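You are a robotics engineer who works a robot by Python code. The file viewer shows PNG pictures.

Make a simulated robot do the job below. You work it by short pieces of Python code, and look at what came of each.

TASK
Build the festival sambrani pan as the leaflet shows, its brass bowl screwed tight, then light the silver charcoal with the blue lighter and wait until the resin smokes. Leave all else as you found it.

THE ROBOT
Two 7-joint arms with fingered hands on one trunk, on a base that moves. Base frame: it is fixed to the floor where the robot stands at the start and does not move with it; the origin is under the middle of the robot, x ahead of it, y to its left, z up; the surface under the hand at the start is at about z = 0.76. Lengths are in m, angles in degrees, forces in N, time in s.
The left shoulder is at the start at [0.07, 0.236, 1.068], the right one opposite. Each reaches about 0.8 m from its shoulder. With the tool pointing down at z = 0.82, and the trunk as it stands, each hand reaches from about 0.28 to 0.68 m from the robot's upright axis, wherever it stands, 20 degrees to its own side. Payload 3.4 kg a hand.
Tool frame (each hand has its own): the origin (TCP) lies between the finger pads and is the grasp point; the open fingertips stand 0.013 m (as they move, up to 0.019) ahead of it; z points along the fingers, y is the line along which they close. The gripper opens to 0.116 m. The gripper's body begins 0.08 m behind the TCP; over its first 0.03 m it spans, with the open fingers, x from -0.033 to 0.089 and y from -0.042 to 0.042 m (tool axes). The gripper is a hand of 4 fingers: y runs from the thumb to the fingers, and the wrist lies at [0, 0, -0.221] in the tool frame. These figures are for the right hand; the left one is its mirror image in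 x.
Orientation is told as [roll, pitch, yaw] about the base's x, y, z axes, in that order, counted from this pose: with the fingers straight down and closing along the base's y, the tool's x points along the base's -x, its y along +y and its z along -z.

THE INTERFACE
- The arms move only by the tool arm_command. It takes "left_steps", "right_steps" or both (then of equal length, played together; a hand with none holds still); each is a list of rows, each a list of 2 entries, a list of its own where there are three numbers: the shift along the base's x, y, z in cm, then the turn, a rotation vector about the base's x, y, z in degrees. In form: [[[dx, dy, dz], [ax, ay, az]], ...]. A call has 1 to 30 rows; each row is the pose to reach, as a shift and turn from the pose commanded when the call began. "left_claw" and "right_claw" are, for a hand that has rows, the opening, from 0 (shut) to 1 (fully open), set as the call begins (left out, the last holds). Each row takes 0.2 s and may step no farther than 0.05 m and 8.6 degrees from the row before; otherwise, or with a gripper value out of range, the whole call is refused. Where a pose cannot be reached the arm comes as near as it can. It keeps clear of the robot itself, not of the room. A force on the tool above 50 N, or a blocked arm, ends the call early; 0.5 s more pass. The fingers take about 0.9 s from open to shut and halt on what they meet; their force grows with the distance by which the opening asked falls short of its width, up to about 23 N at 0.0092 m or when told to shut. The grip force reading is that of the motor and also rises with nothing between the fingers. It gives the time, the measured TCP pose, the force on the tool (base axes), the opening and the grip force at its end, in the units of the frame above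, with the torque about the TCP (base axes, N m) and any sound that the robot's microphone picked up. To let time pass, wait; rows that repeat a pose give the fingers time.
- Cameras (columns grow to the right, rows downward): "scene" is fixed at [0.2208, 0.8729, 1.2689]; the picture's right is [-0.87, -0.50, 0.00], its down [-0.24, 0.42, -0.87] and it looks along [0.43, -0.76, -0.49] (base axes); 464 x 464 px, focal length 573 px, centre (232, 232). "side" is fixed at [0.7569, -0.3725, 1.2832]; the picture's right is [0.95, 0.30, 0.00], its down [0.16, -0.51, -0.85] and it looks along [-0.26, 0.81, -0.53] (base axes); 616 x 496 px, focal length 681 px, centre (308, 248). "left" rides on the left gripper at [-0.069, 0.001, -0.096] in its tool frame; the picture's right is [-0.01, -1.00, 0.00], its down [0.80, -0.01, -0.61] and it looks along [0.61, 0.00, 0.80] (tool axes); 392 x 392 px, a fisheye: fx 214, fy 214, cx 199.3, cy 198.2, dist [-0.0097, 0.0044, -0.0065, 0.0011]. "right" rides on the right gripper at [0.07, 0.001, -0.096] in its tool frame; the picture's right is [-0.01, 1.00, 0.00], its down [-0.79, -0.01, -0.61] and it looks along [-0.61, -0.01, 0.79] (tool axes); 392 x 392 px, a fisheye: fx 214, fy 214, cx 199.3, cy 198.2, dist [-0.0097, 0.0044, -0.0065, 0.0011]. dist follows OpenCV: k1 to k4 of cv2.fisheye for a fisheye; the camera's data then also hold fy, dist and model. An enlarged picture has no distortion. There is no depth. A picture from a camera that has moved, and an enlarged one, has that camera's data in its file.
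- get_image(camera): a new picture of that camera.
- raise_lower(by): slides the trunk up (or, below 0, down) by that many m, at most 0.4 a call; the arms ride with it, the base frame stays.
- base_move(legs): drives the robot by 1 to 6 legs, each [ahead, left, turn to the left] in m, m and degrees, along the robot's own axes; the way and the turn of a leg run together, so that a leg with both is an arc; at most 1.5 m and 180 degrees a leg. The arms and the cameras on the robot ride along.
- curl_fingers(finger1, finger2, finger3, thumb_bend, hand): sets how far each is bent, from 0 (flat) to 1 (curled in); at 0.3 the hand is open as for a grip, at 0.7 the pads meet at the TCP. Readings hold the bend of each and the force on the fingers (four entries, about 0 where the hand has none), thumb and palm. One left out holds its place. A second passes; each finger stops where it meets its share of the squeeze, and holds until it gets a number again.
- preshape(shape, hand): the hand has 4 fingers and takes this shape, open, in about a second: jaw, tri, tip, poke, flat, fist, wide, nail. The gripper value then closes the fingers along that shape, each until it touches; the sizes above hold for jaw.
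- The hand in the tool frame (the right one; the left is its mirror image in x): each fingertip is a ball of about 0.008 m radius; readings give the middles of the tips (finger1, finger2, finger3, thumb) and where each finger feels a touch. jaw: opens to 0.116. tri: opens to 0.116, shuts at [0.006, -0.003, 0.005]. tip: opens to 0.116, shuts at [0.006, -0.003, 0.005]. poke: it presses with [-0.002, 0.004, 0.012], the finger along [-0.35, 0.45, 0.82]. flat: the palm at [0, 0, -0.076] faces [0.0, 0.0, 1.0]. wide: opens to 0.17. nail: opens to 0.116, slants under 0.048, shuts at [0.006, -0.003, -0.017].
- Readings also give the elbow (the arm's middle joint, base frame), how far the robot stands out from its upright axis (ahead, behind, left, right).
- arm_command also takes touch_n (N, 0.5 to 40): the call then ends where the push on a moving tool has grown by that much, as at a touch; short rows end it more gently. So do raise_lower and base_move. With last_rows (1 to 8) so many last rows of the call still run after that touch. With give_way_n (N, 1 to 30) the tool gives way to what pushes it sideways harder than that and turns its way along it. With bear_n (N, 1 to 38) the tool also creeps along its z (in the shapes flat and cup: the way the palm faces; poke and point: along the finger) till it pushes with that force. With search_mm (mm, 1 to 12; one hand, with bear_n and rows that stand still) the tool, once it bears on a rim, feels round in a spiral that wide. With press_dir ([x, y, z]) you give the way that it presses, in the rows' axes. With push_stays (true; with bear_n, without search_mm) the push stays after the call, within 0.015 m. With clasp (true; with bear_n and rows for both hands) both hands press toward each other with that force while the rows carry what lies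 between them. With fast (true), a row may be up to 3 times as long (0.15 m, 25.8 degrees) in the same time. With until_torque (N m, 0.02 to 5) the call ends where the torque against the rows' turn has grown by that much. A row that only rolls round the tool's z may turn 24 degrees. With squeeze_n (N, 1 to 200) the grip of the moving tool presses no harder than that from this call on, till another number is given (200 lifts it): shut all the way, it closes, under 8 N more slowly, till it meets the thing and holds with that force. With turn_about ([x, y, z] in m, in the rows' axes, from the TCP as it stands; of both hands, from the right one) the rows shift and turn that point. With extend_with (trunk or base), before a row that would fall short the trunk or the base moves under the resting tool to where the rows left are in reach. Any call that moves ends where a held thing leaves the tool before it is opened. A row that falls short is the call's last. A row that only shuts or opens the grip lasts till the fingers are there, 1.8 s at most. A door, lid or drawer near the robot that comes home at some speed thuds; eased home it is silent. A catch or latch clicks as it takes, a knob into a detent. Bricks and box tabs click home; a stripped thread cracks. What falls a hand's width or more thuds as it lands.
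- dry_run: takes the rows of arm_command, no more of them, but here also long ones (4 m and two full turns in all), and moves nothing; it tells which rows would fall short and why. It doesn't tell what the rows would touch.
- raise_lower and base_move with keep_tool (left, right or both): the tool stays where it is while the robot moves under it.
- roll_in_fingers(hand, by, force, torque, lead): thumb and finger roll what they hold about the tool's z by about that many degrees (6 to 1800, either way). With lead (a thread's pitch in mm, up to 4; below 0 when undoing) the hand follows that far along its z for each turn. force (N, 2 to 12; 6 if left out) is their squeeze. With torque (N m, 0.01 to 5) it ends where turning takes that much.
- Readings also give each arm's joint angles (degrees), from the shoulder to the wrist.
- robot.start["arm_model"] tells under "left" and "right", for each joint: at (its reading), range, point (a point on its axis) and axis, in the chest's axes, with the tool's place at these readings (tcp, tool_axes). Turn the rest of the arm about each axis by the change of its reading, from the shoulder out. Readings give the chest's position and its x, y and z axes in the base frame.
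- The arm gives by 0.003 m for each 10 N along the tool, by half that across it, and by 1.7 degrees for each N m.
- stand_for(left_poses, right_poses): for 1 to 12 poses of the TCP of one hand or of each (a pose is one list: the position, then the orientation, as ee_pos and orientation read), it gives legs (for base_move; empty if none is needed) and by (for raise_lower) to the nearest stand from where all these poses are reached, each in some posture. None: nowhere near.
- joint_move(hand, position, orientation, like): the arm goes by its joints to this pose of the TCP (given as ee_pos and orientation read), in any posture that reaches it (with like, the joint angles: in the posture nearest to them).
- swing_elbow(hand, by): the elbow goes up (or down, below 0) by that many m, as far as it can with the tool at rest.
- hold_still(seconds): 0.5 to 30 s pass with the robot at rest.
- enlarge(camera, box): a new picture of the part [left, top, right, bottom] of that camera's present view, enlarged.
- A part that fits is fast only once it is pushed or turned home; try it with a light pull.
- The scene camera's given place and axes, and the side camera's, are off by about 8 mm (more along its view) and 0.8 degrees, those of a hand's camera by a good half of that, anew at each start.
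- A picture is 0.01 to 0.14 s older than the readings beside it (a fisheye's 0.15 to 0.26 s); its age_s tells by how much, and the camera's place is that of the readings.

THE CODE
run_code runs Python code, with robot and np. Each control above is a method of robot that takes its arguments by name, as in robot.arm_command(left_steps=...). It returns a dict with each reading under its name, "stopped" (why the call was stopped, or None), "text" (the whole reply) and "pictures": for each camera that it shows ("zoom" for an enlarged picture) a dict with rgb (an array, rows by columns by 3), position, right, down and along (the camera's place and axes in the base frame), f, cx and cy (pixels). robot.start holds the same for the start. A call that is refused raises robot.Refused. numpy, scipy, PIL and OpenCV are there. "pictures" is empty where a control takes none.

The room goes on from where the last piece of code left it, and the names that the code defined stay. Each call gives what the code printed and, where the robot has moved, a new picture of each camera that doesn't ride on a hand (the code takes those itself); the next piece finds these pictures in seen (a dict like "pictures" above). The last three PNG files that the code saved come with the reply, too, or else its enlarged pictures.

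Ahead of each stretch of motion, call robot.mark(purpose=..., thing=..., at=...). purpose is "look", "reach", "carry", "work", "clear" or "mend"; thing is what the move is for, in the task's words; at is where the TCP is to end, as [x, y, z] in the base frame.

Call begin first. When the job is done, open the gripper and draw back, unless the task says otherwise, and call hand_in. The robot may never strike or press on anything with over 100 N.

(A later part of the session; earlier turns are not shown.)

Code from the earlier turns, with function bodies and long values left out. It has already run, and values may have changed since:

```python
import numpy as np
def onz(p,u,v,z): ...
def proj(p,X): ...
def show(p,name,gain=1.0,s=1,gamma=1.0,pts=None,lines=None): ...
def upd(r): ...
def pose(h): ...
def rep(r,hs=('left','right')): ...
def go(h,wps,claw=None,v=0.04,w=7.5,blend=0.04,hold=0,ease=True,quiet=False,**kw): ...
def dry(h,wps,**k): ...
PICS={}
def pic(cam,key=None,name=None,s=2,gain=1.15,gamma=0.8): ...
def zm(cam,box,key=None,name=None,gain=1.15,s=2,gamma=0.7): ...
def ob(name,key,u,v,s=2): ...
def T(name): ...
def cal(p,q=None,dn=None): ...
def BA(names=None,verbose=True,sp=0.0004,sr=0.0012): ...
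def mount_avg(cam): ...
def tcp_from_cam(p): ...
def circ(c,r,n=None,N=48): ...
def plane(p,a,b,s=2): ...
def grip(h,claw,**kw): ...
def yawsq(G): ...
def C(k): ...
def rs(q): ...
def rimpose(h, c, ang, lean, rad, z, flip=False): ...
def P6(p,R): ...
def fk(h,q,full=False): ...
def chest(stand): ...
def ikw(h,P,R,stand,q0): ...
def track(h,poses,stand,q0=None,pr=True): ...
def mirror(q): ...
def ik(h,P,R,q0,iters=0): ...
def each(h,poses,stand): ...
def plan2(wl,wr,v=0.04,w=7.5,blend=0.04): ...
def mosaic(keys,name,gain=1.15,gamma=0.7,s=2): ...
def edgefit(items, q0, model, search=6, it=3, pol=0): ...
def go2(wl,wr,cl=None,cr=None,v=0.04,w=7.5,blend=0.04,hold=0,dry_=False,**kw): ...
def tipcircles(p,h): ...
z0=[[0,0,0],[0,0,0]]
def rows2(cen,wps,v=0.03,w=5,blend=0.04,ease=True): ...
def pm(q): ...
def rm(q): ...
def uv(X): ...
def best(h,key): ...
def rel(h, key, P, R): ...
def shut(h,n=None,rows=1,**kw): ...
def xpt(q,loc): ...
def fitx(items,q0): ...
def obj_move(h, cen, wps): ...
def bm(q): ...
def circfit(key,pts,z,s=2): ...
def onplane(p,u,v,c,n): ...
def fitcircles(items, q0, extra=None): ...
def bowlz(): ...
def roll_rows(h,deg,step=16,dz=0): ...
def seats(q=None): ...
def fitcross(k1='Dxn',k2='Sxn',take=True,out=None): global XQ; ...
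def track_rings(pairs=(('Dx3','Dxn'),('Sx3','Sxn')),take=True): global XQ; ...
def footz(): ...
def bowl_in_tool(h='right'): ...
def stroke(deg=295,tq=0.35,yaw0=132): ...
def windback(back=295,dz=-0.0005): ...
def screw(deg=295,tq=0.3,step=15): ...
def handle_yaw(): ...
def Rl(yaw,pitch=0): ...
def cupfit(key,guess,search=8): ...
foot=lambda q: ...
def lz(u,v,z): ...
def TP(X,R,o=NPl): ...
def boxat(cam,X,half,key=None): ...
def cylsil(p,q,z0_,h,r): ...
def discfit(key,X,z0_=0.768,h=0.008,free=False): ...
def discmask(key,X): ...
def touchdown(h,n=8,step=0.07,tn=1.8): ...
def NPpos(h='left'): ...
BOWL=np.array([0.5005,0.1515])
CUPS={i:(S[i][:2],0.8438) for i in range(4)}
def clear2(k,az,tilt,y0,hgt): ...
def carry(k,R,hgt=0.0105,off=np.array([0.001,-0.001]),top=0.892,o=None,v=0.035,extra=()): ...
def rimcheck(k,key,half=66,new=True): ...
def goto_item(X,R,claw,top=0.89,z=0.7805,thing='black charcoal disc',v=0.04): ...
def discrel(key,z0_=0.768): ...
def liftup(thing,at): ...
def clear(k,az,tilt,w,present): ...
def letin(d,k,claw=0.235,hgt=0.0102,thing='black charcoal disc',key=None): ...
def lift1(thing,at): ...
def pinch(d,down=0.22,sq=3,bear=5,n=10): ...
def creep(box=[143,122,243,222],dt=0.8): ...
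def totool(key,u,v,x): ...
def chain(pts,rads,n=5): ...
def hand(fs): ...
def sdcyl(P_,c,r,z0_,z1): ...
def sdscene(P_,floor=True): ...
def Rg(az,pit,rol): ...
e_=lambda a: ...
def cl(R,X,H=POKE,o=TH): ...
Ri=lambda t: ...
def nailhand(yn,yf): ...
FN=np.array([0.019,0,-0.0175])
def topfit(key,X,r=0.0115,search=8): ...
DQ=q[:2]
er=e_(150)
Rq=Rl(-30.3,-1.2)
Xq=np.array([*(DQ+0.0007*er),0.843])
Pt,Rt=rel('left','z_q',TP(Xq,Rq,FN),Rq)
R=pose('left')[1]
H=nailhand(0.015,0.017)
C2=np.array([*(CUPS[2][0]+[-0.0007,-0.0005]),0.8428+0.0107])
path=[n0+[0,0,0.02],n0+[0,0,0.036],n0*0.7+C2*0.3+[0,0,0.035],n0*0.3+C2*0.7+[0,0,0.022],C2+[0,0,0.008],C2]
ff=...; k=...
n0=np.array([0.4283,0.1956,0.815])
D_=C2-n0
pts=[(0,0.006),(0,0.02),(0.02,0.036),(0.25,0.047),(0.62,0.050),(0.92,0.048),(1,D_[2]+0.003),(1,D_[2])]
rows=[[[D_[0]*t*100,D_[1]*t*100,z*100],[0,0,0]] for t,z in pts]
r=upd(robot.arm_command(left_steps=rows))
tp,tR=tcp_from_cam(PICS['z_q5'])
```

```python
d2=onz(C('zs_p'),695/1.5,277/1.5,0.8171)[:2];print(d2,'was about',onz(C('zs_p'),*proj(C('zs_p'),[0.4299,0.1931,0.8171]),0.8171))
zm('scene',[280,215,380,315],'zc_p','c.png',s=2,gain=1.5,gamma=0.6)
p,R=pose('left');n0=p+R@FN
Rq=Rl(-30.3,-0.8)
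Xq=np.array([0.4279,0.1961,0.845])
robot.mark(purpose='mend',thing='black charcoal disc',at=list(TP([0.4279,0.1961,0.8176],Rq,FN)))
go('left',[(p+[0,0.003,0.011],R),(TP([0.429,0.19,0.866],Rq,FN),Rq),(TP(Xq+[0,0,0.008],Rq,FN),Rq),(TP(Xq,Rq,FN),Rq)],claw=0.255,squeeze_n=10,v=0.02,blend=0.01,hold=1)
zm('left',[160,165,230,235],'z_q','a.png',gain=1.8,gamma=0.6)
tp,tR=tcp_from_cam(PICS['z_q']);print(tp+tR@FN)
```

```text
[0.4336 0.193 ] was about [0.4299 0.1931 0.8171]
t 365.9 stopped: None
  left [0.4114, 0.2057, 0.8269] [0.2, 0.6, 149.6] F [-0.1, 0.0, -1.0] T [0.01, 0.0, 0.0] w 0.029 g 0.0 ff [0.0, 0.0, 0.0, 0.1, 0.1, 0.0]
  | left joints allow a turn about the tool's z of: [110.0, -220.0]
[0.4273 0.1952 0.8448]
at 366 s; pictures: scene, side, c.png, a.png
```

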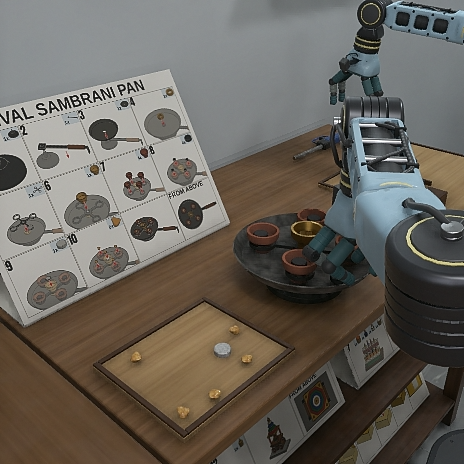

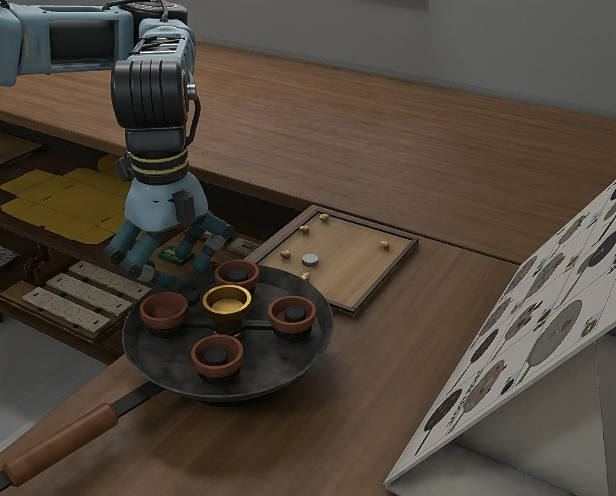

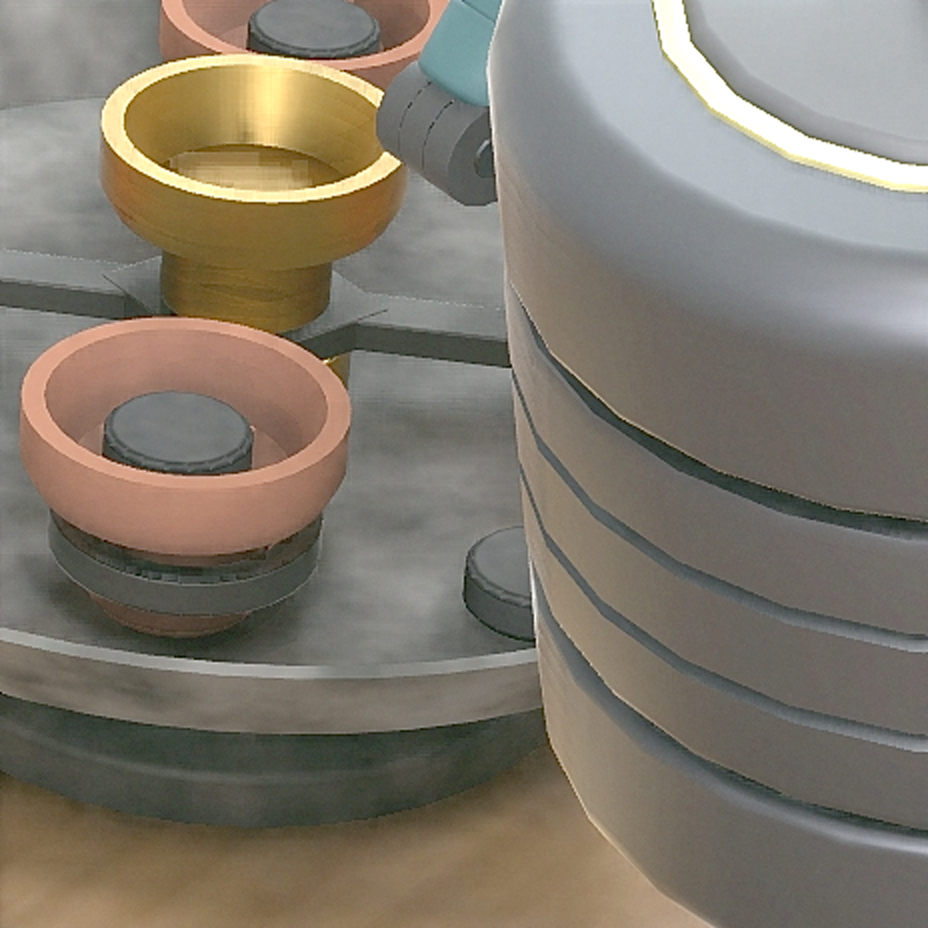

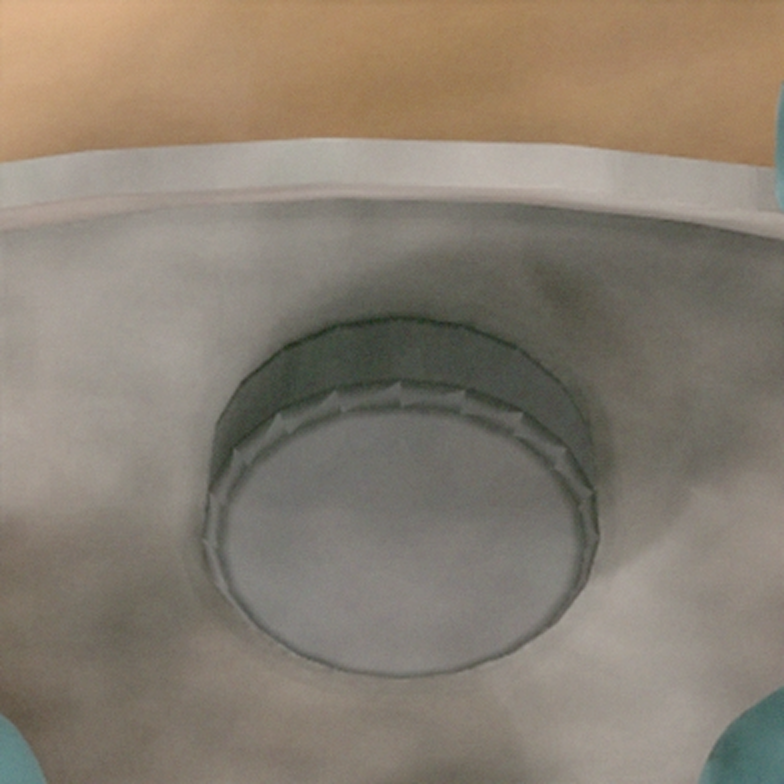

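```python
q=circfit('z_q',[(204,540),(211,492),(235,447),(277,412),(334,390),(399,382),(466,389),(522,411),(566,445),(599,535),(550,627),(400,677),(260,634)],0.8152);print(q,(q[:2]-BOWL)@er,(q[:2]-BOWL)@e_(60))
Rd=Rl(-30.3,1.5)
lat=(q[:2]-BOWL)@e_(60)
Xd=np.array([*(BOWL+0.0855*er+lat*e_(60)),0.8275])
H=nailhand(0.009,0.009);print(round((sdscene((H[0]-FN)@Rd.T+Xd-[0,0,0.003],False)-H[1]).min()*1000,1))
Pt,Rt=rel('left','z_q',TP(Xd,Rd,FN),Rd)
r=go('left',[(Pt,Rt)],claw=0.03,v=0.005);print(r['left_fingertips'])
r=touchdown('left',n=8,step=0.07,tn=1.2);print(r.get('left_touch'))
zm('left',[150,195,240,275],'z_q3','b.png',gain=1.8,gamma=0.6)
tp,tR=tcp_from_cam(PICS['z_q3']);print(tp+tR@FN,((tp+tR@FN)[:2]-BOWL)@er)
```

```text
[0.4336 0.1925 0.0114] 0.07841217617415792 0.002079110012676847
0.9
t 367.6 stopped: None
  left [0.4108, 0.2063, 0.8116] [-0.3, -1.2, 149.6] F [-1.0, -0.6, 0.2] T [-0.01, 0.02, -0.02] w 0.0039 g 0.2 ff [0.0, 0.0, 0.1, 0.0, 0.0, 0.0]
  | left joints allow a turn about the tool's z of: [110.0, -220.0]
[[-0.0197, 0.0089, -0.0172], [0.0181, 0.0101, -0.0179], [0.0185, -0.009, -0.0183], [-0.0195, -0.0099, -0.0169]]
t 369.4 stopped: stopped in row 7 (left hand): the force on the tool changed by as much as was asked; the commanded pose now lies on the row's line, as far along as the tool got
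  left [0.409, 0.205, 0.8086] [-0.3, -1.2, 149.7] F [-0.2, 0.5, 1.3] T [-0.03, -0.07, 0.0] w 0.0033 g 0.0 ff [0.1, 0.8, 0.7, 0.1, 0.1, 0.1]
  | left joints allow a turn about the tool's z of: [110.0, -230.0]
  | stopped in row 7 (left hand): the force on the tool changed by as much as was asked; the commanded pose now lies on the row's line, as far along as the tool got
[None, [0.0219, 0.0063, -0.0093], [0.0227, -0.0058, -0.009], None]
[0.427  0.1958 0.8255] 0.08577049270131609
at 369 s; pictures: scene, side, b.png
```

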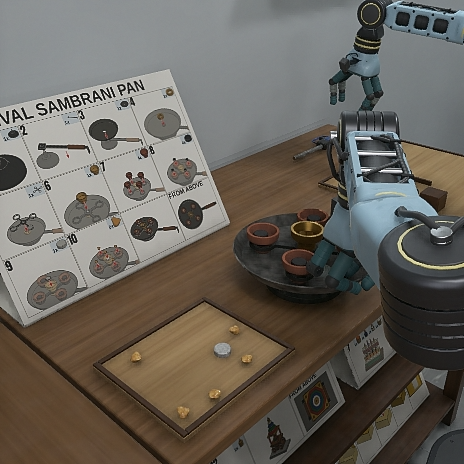

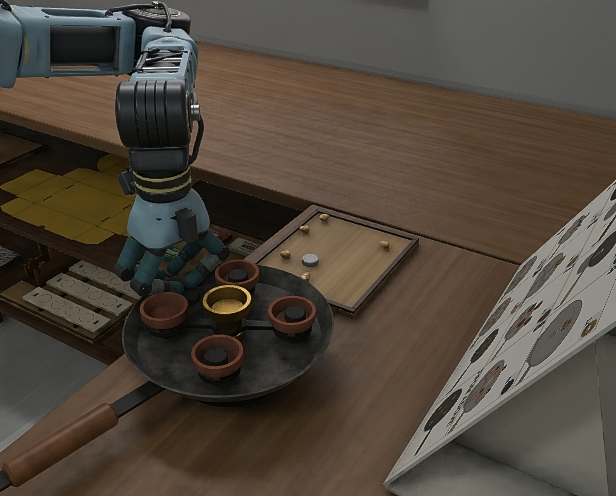

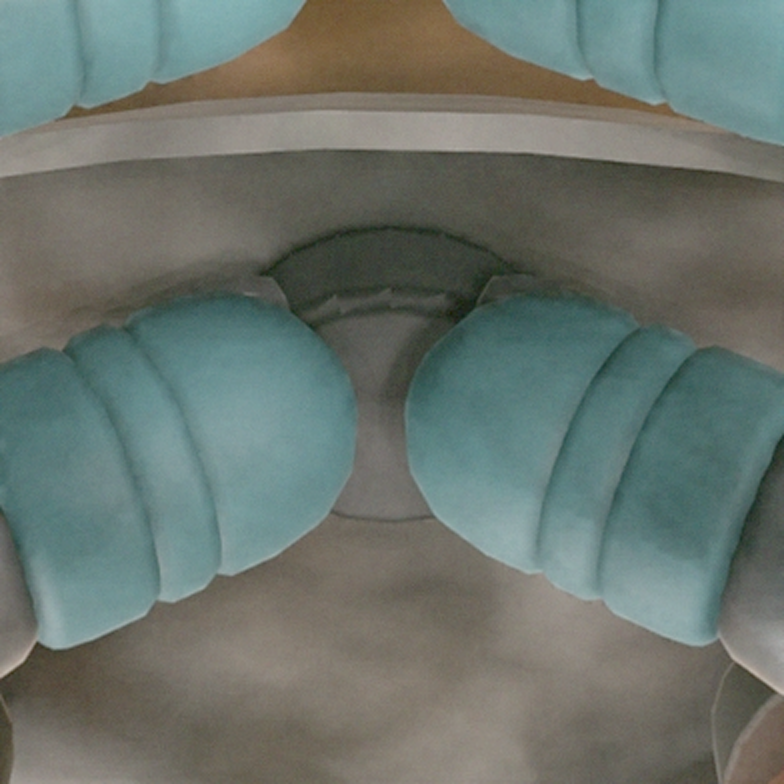

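```python
sh=0.0098*er-0.001*e_(60)
rows=[[[*(sh*100*(i+1)/5),0],[0,0,0]] for i in range(5)]
r=upd(robot.arm_command(left_steps=rows+[rows[-1]],bear_n=1.8,press_dir=[0,0,-1]));rep(r,('left',));print(r.get('left_touch'))
zm('left',[150,195,240,275],'z_q3','b.png',gain=1.8,gamma=0.6)
tp,tR=tcp_from_cam(PICS['z_q3']);print(tp+tR@FN,((tp+tR@FN)[:2]-BOWL)@er)
zm('scene',[280,215,380,315],'zc_p','c.png',s=2,gain=1.5,gamma=0.6)
```

```text
t 371.1 stopped: None
  left [0.4025, 0.21, 0.8093] [-0.3, -1.2, 149.7] F [2.2, -2.2, 1.6] T [0.0, -0.01, 0.01] w 0.0036 g 0.1 ff [0.0, 2.8, 0.8, 0.0, 0.1, 0.0]
  | left joints allow a turn about the tool's z of: [120.0, -220.0]
[None, [0.014, 0.0054, -0.0088], [0.0236, -0.0068, -0.0079], None]
[0.4182 0.1997 0.8255] 0.09535656490065483
at 371 s; pictures: scene, side, b.png, c.png
```

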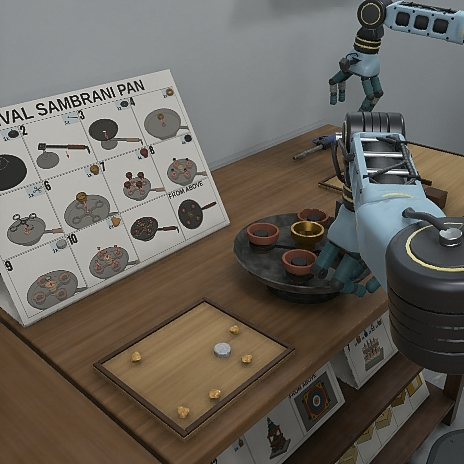

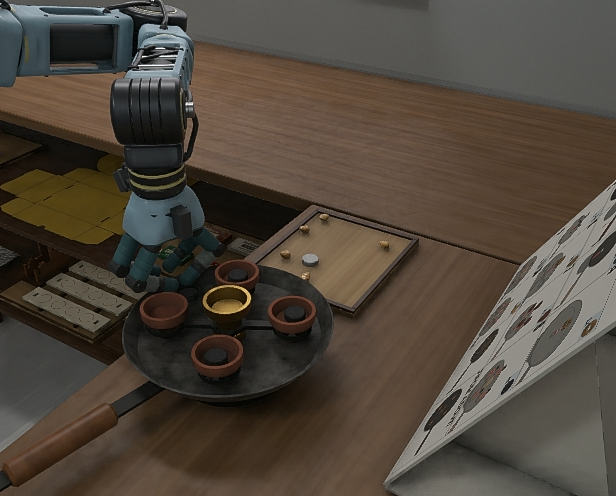

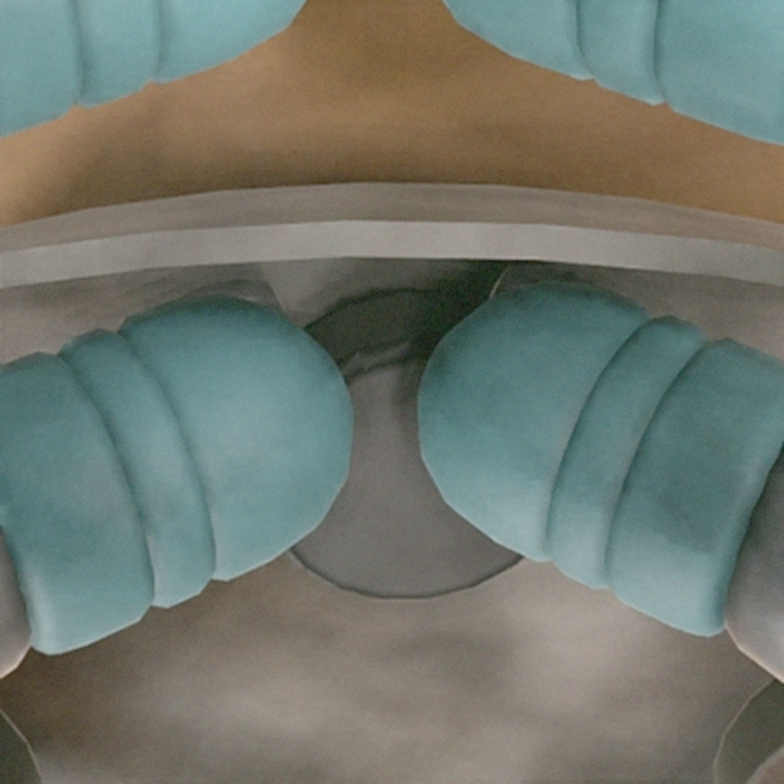

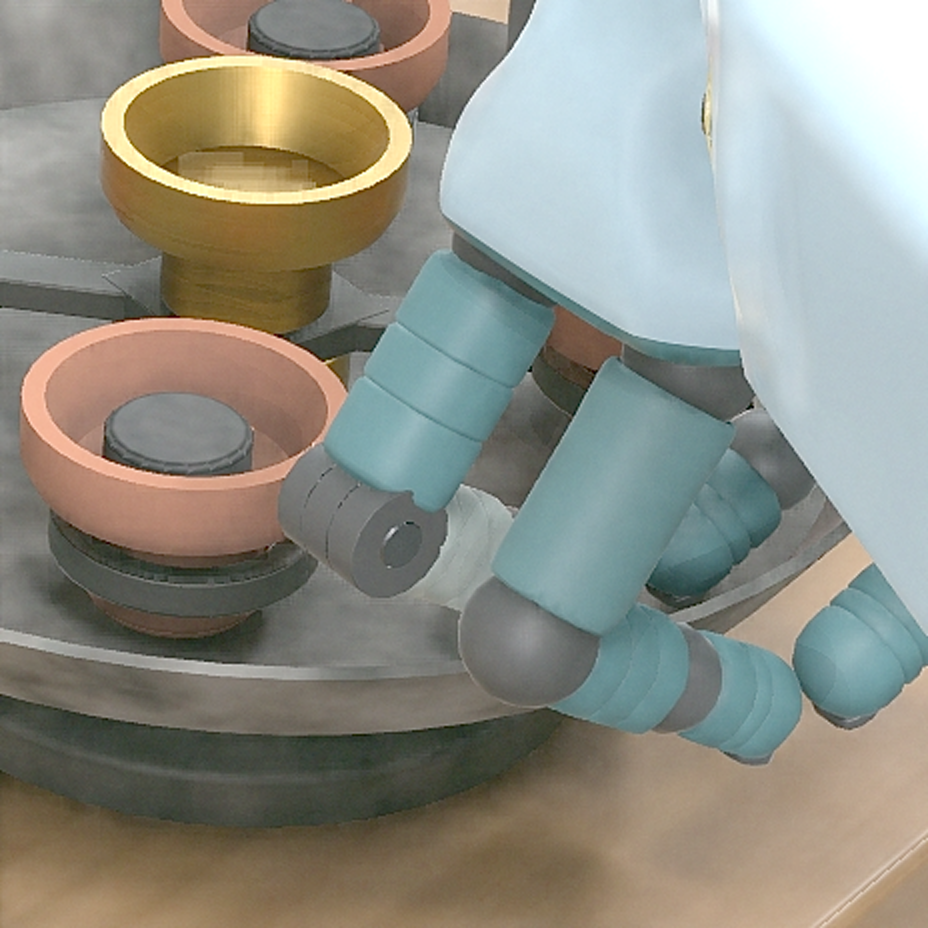

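```python
q=circfit('z_q3',[(295,556),(340,588),(395,599),(460,590),(520,560),(360,353),(400,343)],0.8154);print(q,(q[:2]-BOWL)@er,(q[:2]-BOWL)@e_(60))
print('inner edge',(onz(C('z_q3'),395/2,599/2,0.8162)[:2]-BOWL)@er,'outer foot',(onz(C('z_q3'),395/2,289/2,0.8092)[:2]-BOWL)@er,'rim',(onz(C('z_q3'),395/2,221/2,0.8228)[:2]-BOWL)@er)
```

```text
[0.4327 0.1932 0.0131] 0.07959784999405081 0.0021726195269618177
inner edge 0.06684004406426981 outer foot 0.09210157623828864 rim 0.11030297911921484
at 371 s; pictures: none, as the robot has not moved
```

```python
Rq=Rl(-30.3,-1.5)
p,R=pose('left')
Xq=np.array([*(BOWL+0.0845*er+0.002*e_(60)),0.831])
Pt,Rt=rel('left','z_q3',TP(Xq,Rq,FN),Rq)
r=upd(robot.arm_command(left_steps=[[[*(-er*0.05),0.4],[0,0,0]]]))
r=go('left',[(Pt,Rt)],claw=0.255,v=0.004,hold=1)
zm('left',[150,180,240,270],'z_q','a.png',gain=1.8,gamma=0.6)
tp,tR=tcp_from_cam(PICS['z_q']);print(tp+tR@FN,((tp+tR@FN)[:2]-BOWL)@er)
```

```text
t 373.2 stopped: None
  left [0.4134, 0.2063, 0.815] [0.0, 1.1, 149.6] F [0.4, 0.5, 0.2] T [-0.04, 0.01, -0.02] w 0.0293 g 0.1 ff [0.2, 0.0, 0.1, 0.0, 0.0, 0.1]
  | left joints allow a turn about the tool's z of: [110.0, -230.0]
[0.4295 0.1964 0.8329] 0.08392835220461257
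at 373 s; pictures: scene, side, a.png
```

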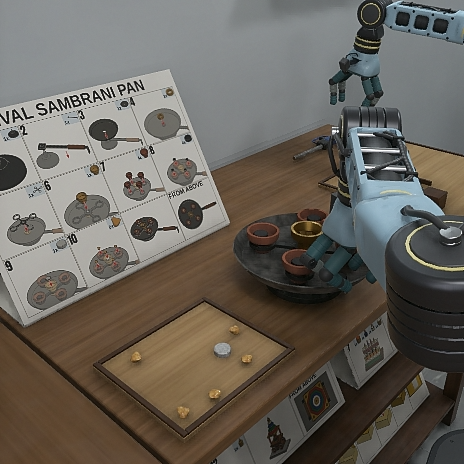

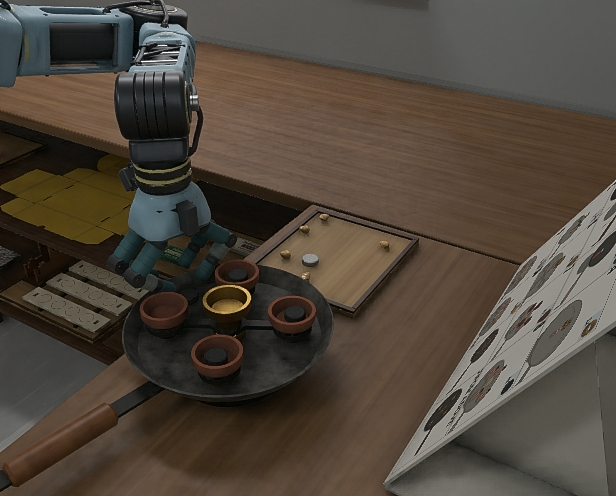

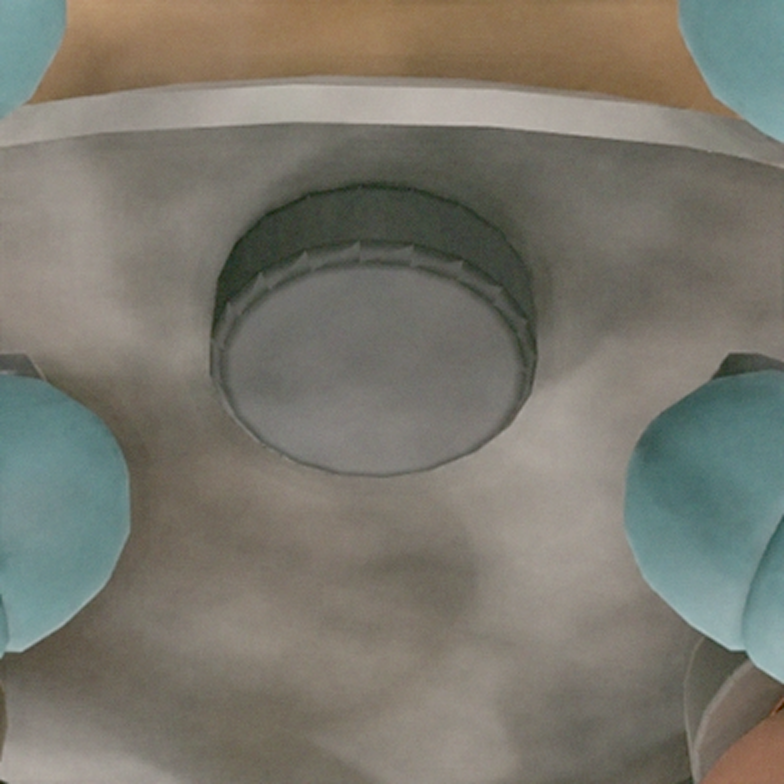

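```python
pts=[(210,366),(213,335),(229,302),(261,273),(305,253),(358,242),(412,245),(462,260),(502,286),(526,320),(537,358),(497,440),(380,477),(255,438)]
for z in(0.8145,0.8152,0.816):
    q=circfit('z_q',pts,z);print(z,q,(q[:2]-BOWL)@er,(q[:2]-BOWL)@e_(60))
print('rim',(onz(C('z_q'),370/2,85/2,0.8228)[:2]-BOWL)@er,'tips',((tp+tR@FN)[:2]-BOWL)@er,((tp+tR@FN)[:2]-BOWL)@e_(60))
pic('left','l_q',None);zm('left',[85,195,305,325],'z_q2',None)
show(C('z_q2'),'b.png',1.6,2,0.6,lines=[circ([*CUPS[k][0],0.8428],0.0249) for k in(1,2)])
```

```text
0.8145 [0.4336 0.193  0.0117] 0.07872409753060883 0.0025068454075717122
0.8152 [0.433  0.1934 0.0116] 0.07943019438437805 0.0025314930296800775
0.816 [0.4323 0.1938 0.0115] 0.08023716221725845 0.002559661740647134
rim 0.10948826162148834 tips 0.08392835220461257 0.003447484156660873
at 373 s; pictures: b.png
```

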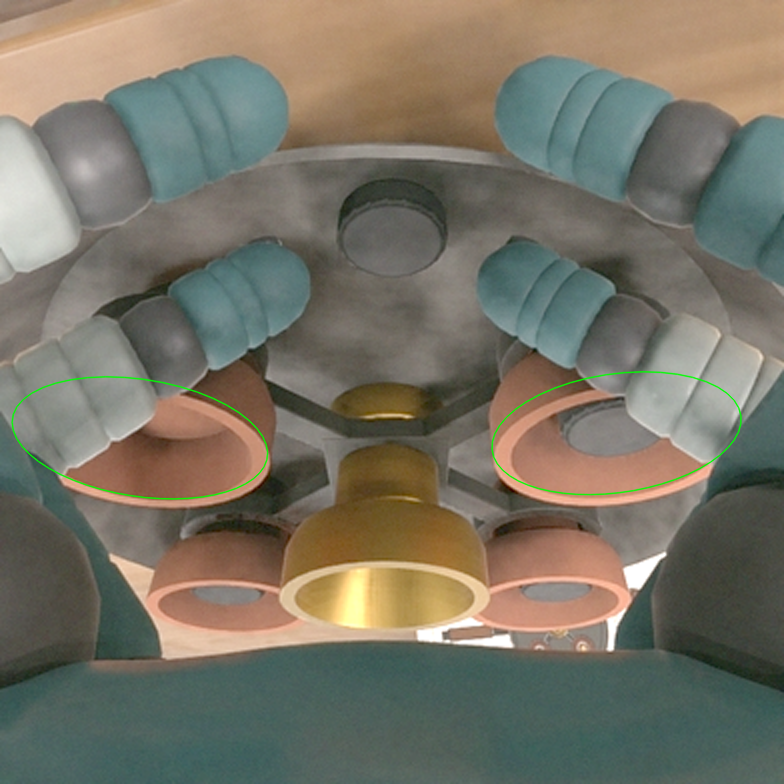

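```python
Rq=Rl(-30.3,-3.5)
tp,tR=tcp_from_cam(PICS['z_q']);n0=tp+tR@FN
Xq=n0+[*(-0.0018*er-0.0009*e_(60)),-0.0115]
Pt,Rt=rel('left','z_q',TP(Xq,Rq,FN),Rq)
r=go('left',[(Pt,Rt)],v=0.003,touch_n=2.0);print(r.get('left_touch'))
if r['stopped'] is None:
    r=touchdown('left',n=8,step=0.06,tn=1.5);print(r.get('left_touch'))
zm('left',[150,195,240,275],'z_q3','b.png',gain=1.8,gamma=0.6)
tp,tR=tcp_from_cam(PICS['z_q3']);print(tp+tR@FN,((tp+tR@FN)[:2]-BOWL)@er)
```

```text
t 374.8 stopped: None
  left [0.4152, 0.204, 0.802] [0.3, 3.3, 149.6] F [-0.3, -0.1, 0.2] T [0.0, 0.03, 0.02] w 0.0293 g 0.1 ff [0.0, 0.1, 0.0, 0.0, 0.0, 0.1]
  | left joints allow a turn about the tool's z of: [110.0, -230.0]
None
t 376.7 stopped: stopped in row 7 (left hand): the force on the tool changed by as much as was asked; the commanded pose now lies on the row's line, as far along as the tool got
  left [0.4143, 0.2043, 0.8002] [0.3, 3.3, 149.6] F [0.7, -0.6, 1.2] T [0.0, -0.03, -0.02] w 0.0294 g 0.1 ff [0.0, 0.1, 0.5, 0.1, 0.0, 0.0]
  | left joints allow a turn about the tool's z of: [110.0, -230.0]
  | stopped in row 7 (left hand): the force on the tool changed by as much as was asked; the commanded pose now lies on the row's line, as far along as the tool got
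[None, None, [0.0132, -0.0204, -0.0078], None]
[0.4297 0.1947 0.8163] 0.08290977913928228
at 377 s; pictures: scene, side, b.png
```

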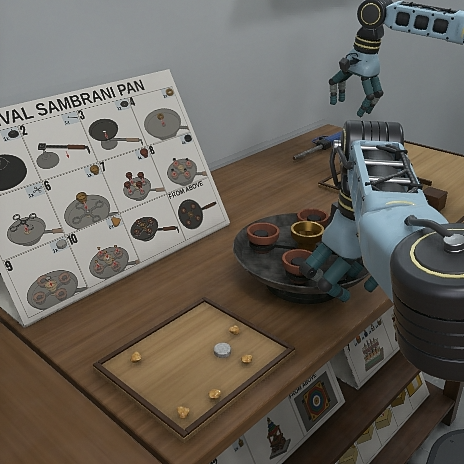

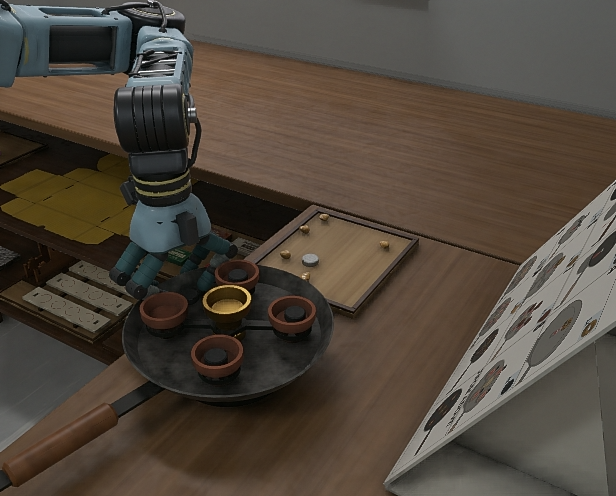

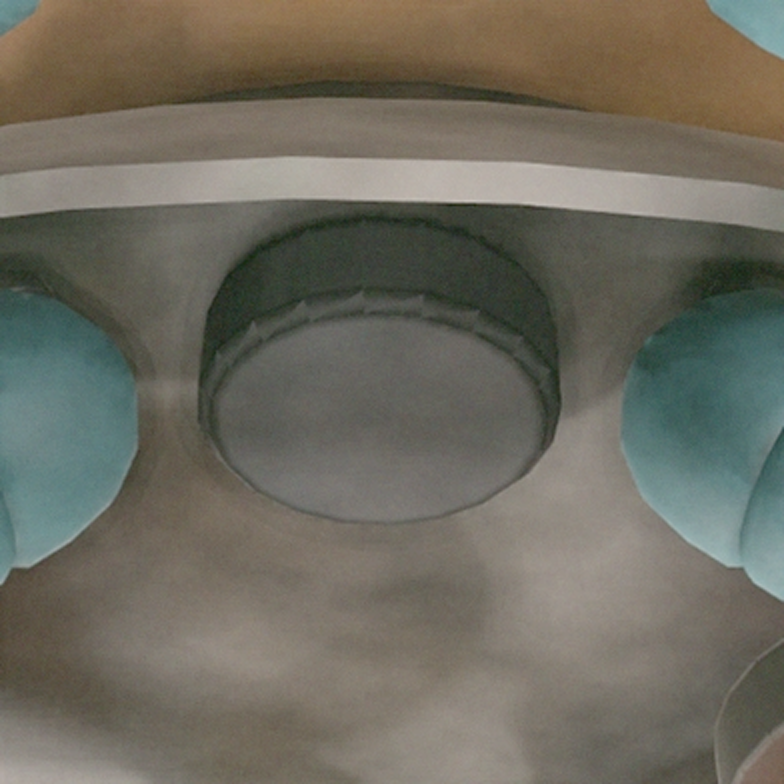

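```python
def disc_in_tool(key,pts,o=FN,drop=0.0028):
    tp,tR=tcp_from_cam(PICS[key]);n=tp+tR@o;q=circfit(key,pts,n[2]-drop);return np.round((tR.T@(np.array([*q[:2],n[2]-drop])-n))*1000,1),round(q[2]*1000,1)
print(disc_in_tool('z_q3',[(199,405),(215,352),(253,323),(302,301),(361,290),(423,296),(479,313),(523,338),(560,410),(500,492),(380,523),(255,486)]))
r=upd(robot.arm_command(left_steps=[[[0,0,-0.07],[0,0,0]]]));rep(r,('left',))
r=upd(robot.arm_command(left_steps=[z0],left_claw=0.168,squeeze_n=2));rep(r,('left',));print(r['left_fingertips'],r.get('left_touch'))
zm('left',[150,195,240,275],'z_q4','a.png',gain=1.8,gamma=0.6)
t=r['left_fingertips']
if t[1][1]-t[2][1]<0.038:
    robot.mark(purpose='carry',thing='black charcoal disc',at=list(TP(C2,Rq,FN)))
    r=upd(robot.arm_command(left_steps=[[[0,0,0.5],[0,0,0]],[[0,0,1.1],[0,0,0]]]));rep(r,('left',));print(r['left_fingertips'],r.get('left_touch'))
    zm('left',[150,195,240,275],'z_q5','b.png',gain=1.8,gamma=0.6)
```

```text
(array([1.4, 0.3, 2.9]), np.float64(11.4))
t 377.0 stopped: None
  left [0.4143, 0.2043, 0.8002] [0.3, 3.3, 149.6] F [0.3, -0.4, 1.7] T [-0.02, -0.05, 0.02] w 0.0294 g 0.1 ff [0.0, 0.1, 0.9, 0.0, 0.0, 0.1]
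  | left joints allow a turn about the tool's z of: [110.0, -230.0]
t 378.6 stopped: None
  left [0.4144, 0.2044, 0.8001] [0.3, 3.3, 149.6] F [0.5, 0.1, 0.4] T [-0.05, -0.01, 0.01] w 0.0201 g 0.1 ff [0.0, 0.5, 0.8, 0.0, 0.0, 0.0]
  | left joints allow a turn about the tool's z of: [110.0, -230.0]
[[-0.0185, 0.0178, -0.0172], [0.0188, 0.0176, -0.0186], [0.0191, -0.0183, -0.0175], [-0.019, -0.018, -0.0172]] [None, [0.0202, 0.0122, -0.0157], [0.018, -0.0124, -0.0133], None]
t 379.4 stopped: None
  left [0.4158, 0.2042, 0.8108] [0.3, 3.3, 149.6] F [-0.2, 0.4, 0.4] T [0.01, 0.03, -0.02] w 0.0193 g 0.0 ff [0.0, 0.7, 0.7, 0.1, 0.1, 0.0]
  | left joints allow a turn about the tool's z of: [110.0, -230.0]
[[-0.0194, 0.0175, -0.0187], [0.0199, 0.0183, -0.0169], [0.018, -0.0178, -0.0175], [-0.019, -0.018, -0.0172]] [None, [0.0201, 0.0114, -0.0146], [0.0199, -0.0108, -0.0163], None]
at 379 s; pictures: scene, side, a.png, b.png
```

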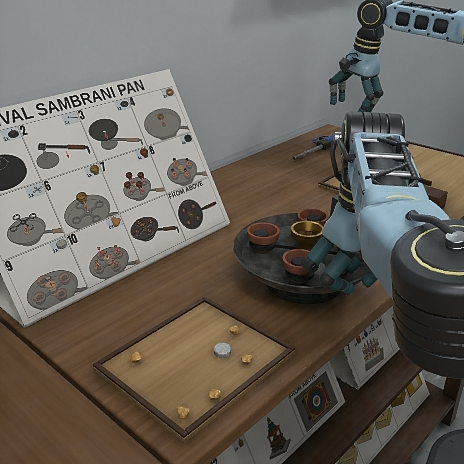

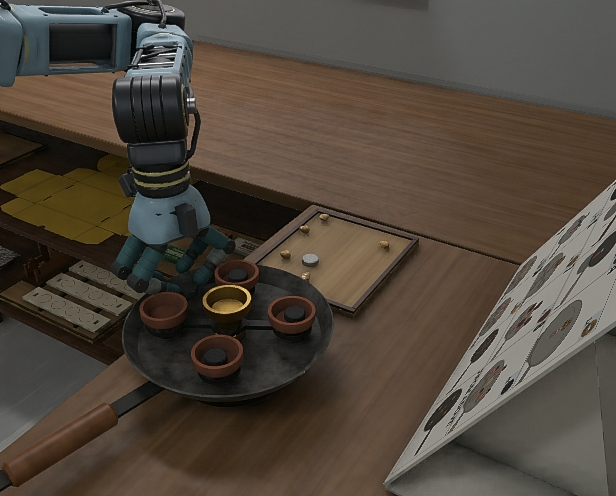

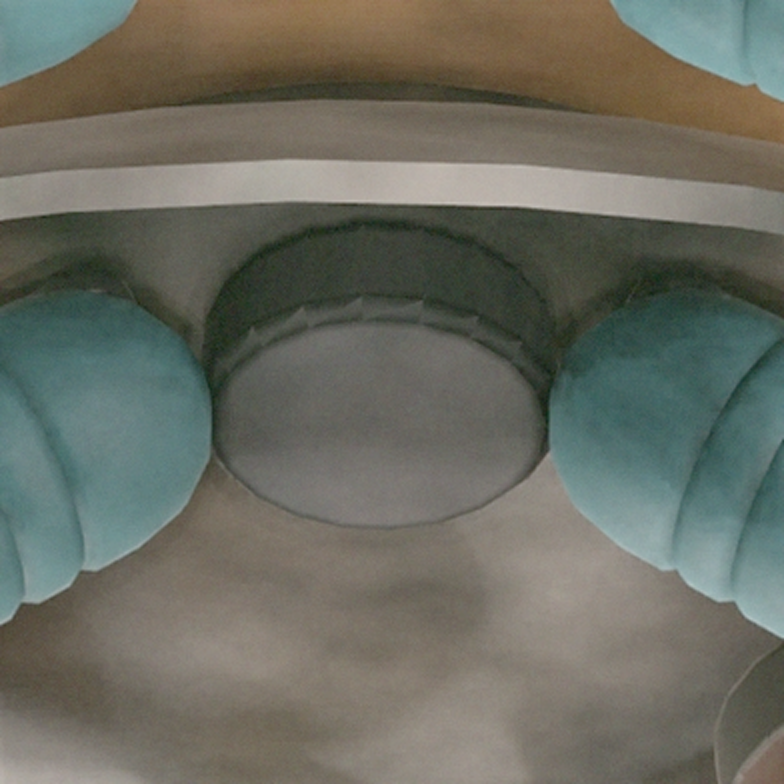

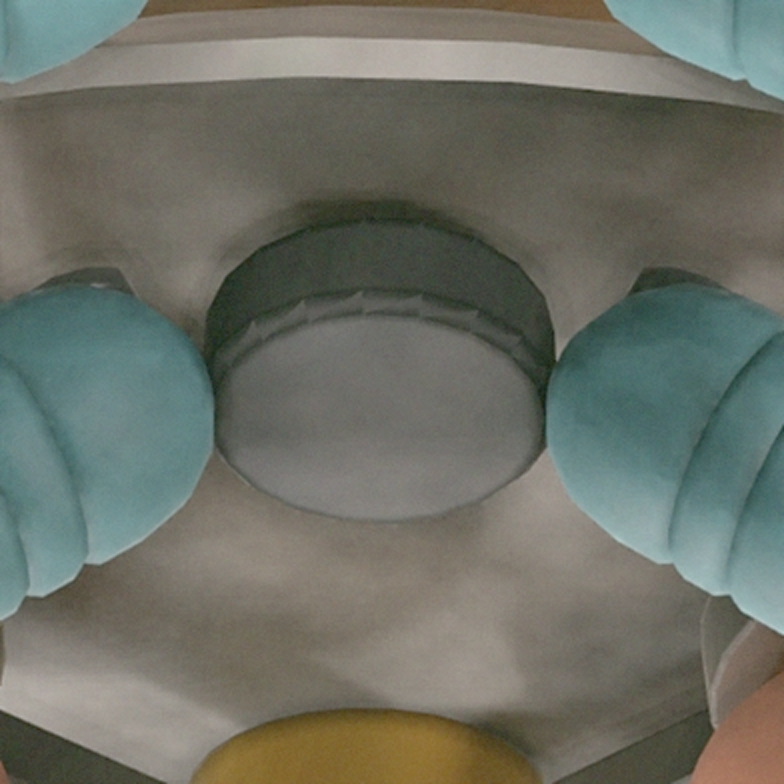

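```python
n0=np.array([0.4300,0.1945,0.8270]);D_=C2+[-0.001,0.0005,0]-n0;print(D_)
pts=[(0,0.012),(0.03,0.026),(0.25,0.036),(0.62,0.038),(0.92,0.036),(1,D_[2]+0.003),(1,D_[2])]
rows=[[[D_[0]*t*100,D_[1]*t*100,z*100],[0,0,0]] for t,z in pts]
r=upd(robot.arm_command(left_steps=rows));rep(r,('left',));print(r['left_fingertips'],r.get('left_touch'))
zm('left',[150,195,240,275],'z_q6','a.png',gain=1.8,gamma=0.6)
zm('left',[125,170,265,310],'z_q7','b.png',gain=1.5,gamma=0.7)
zm('side',[115,265,215,345],'zs_p','c.png',s=1.5,gain=1.4,gamma=0.7)
tp,tR=tcp_from_cam(PICS['z_q7']);print(tp+tR@FN-C2)
```

```text
[ 0.0028 -0.0608  0.0265]
t 381.3 stopped: None
  left [0.4192, 0.143, 0.8374] [-0.1, 3.7, 149.7] F [-0.3, 0.1, 1.3] T [0.02, -0.01, 0.01] w 0.0193 g 0.0 ff [0.1, 0.1, 0.0, 0.0, 0.0, 0.1]
  | left joints allow a turn about the tool's z of: [130.0, -220.0]
[[-0.0194, 0.0175, -0.0187], [0.0193, 0.018, -0.018], [0.018, -0.0178, -0.0175], [-0.019, -0.018, -0.0172]] None
[0.0013 0.0009 0.0027]
at 381 s; pictures: scene, side, a.png, b.png, c.png
```

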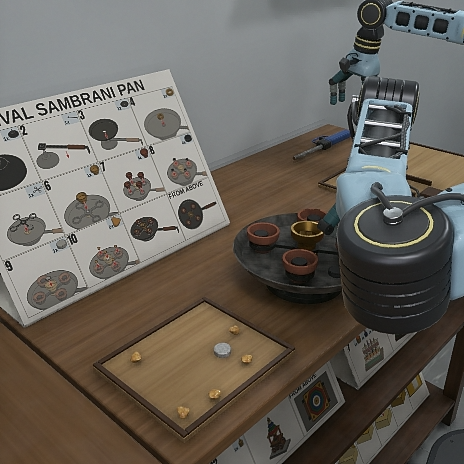

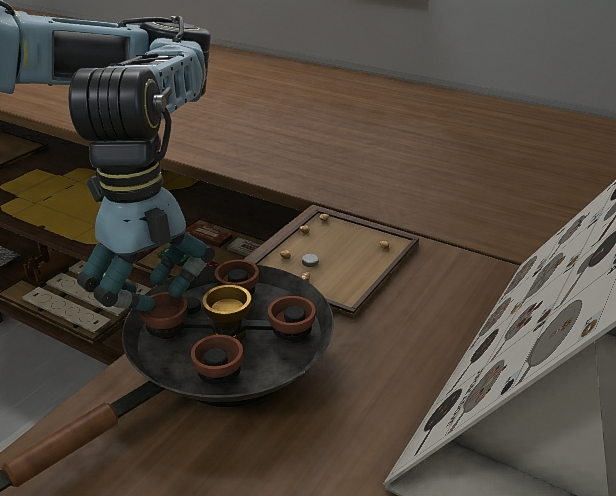

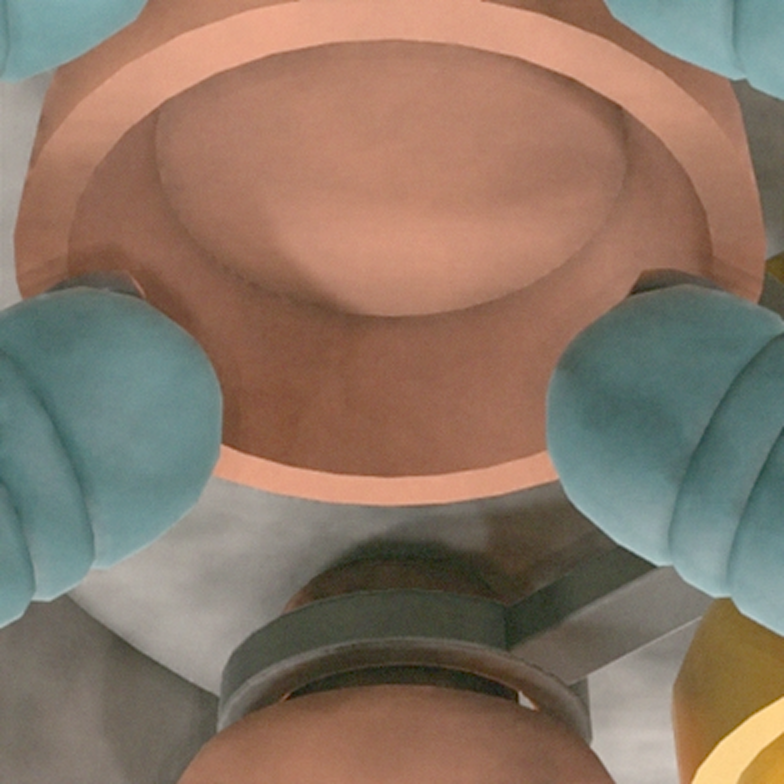

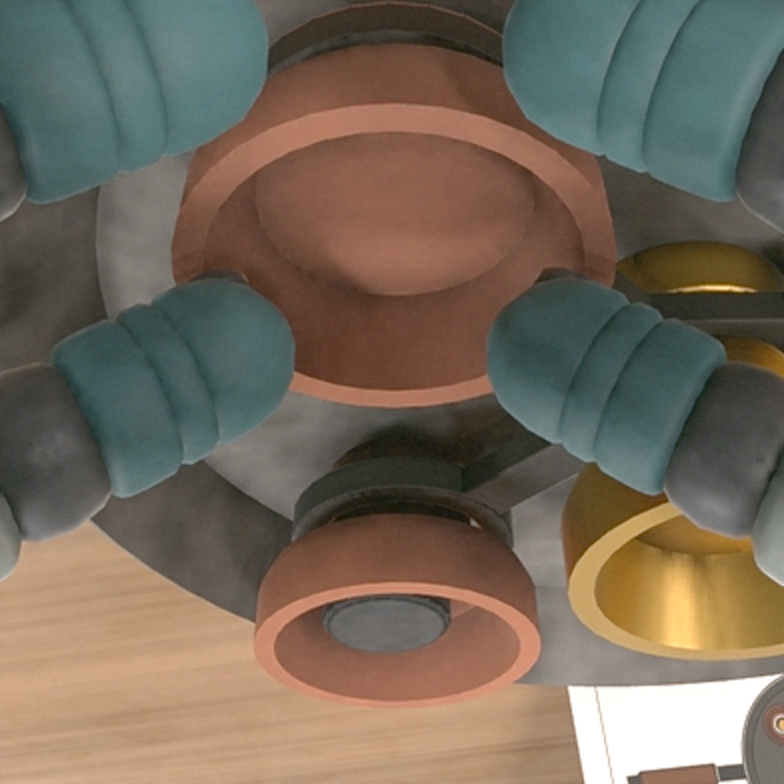

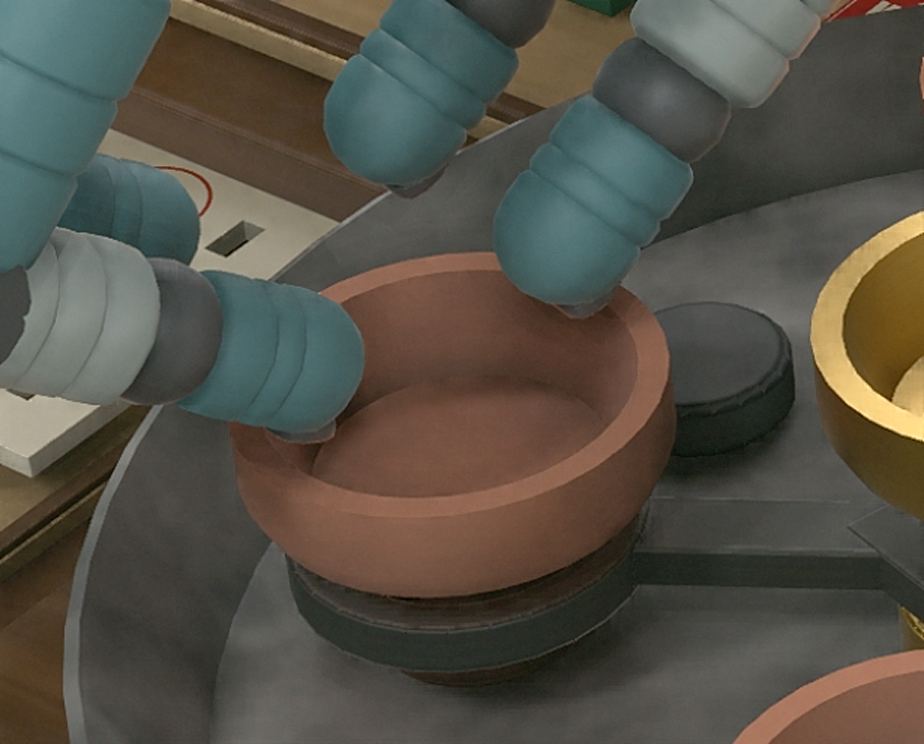

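```python
d2=onz(C('zs_p'),707/1.5,350/1.5,0.8171)[:2];print(d2,np.linalg.norm(d2-BOWL),np.degrees(np.arctan2(*(d2-BOWL)[::-1])))
pic('left','l_x','a.png',gain=1.5)
zm('side',[135,250,265,355],'zs_p2','b.png',s=1.5,gain=1.5,gamma=0.6)
zm('scene',[260,205,360,305],'zc_p','c.png',s=2,gain=1.5,gamma=0.6)
```

```text
[0.4417 0.1798] 0.06531585262490479 154.2780739338784
at 381 s; pictures: a.png, b.png, c.png
```

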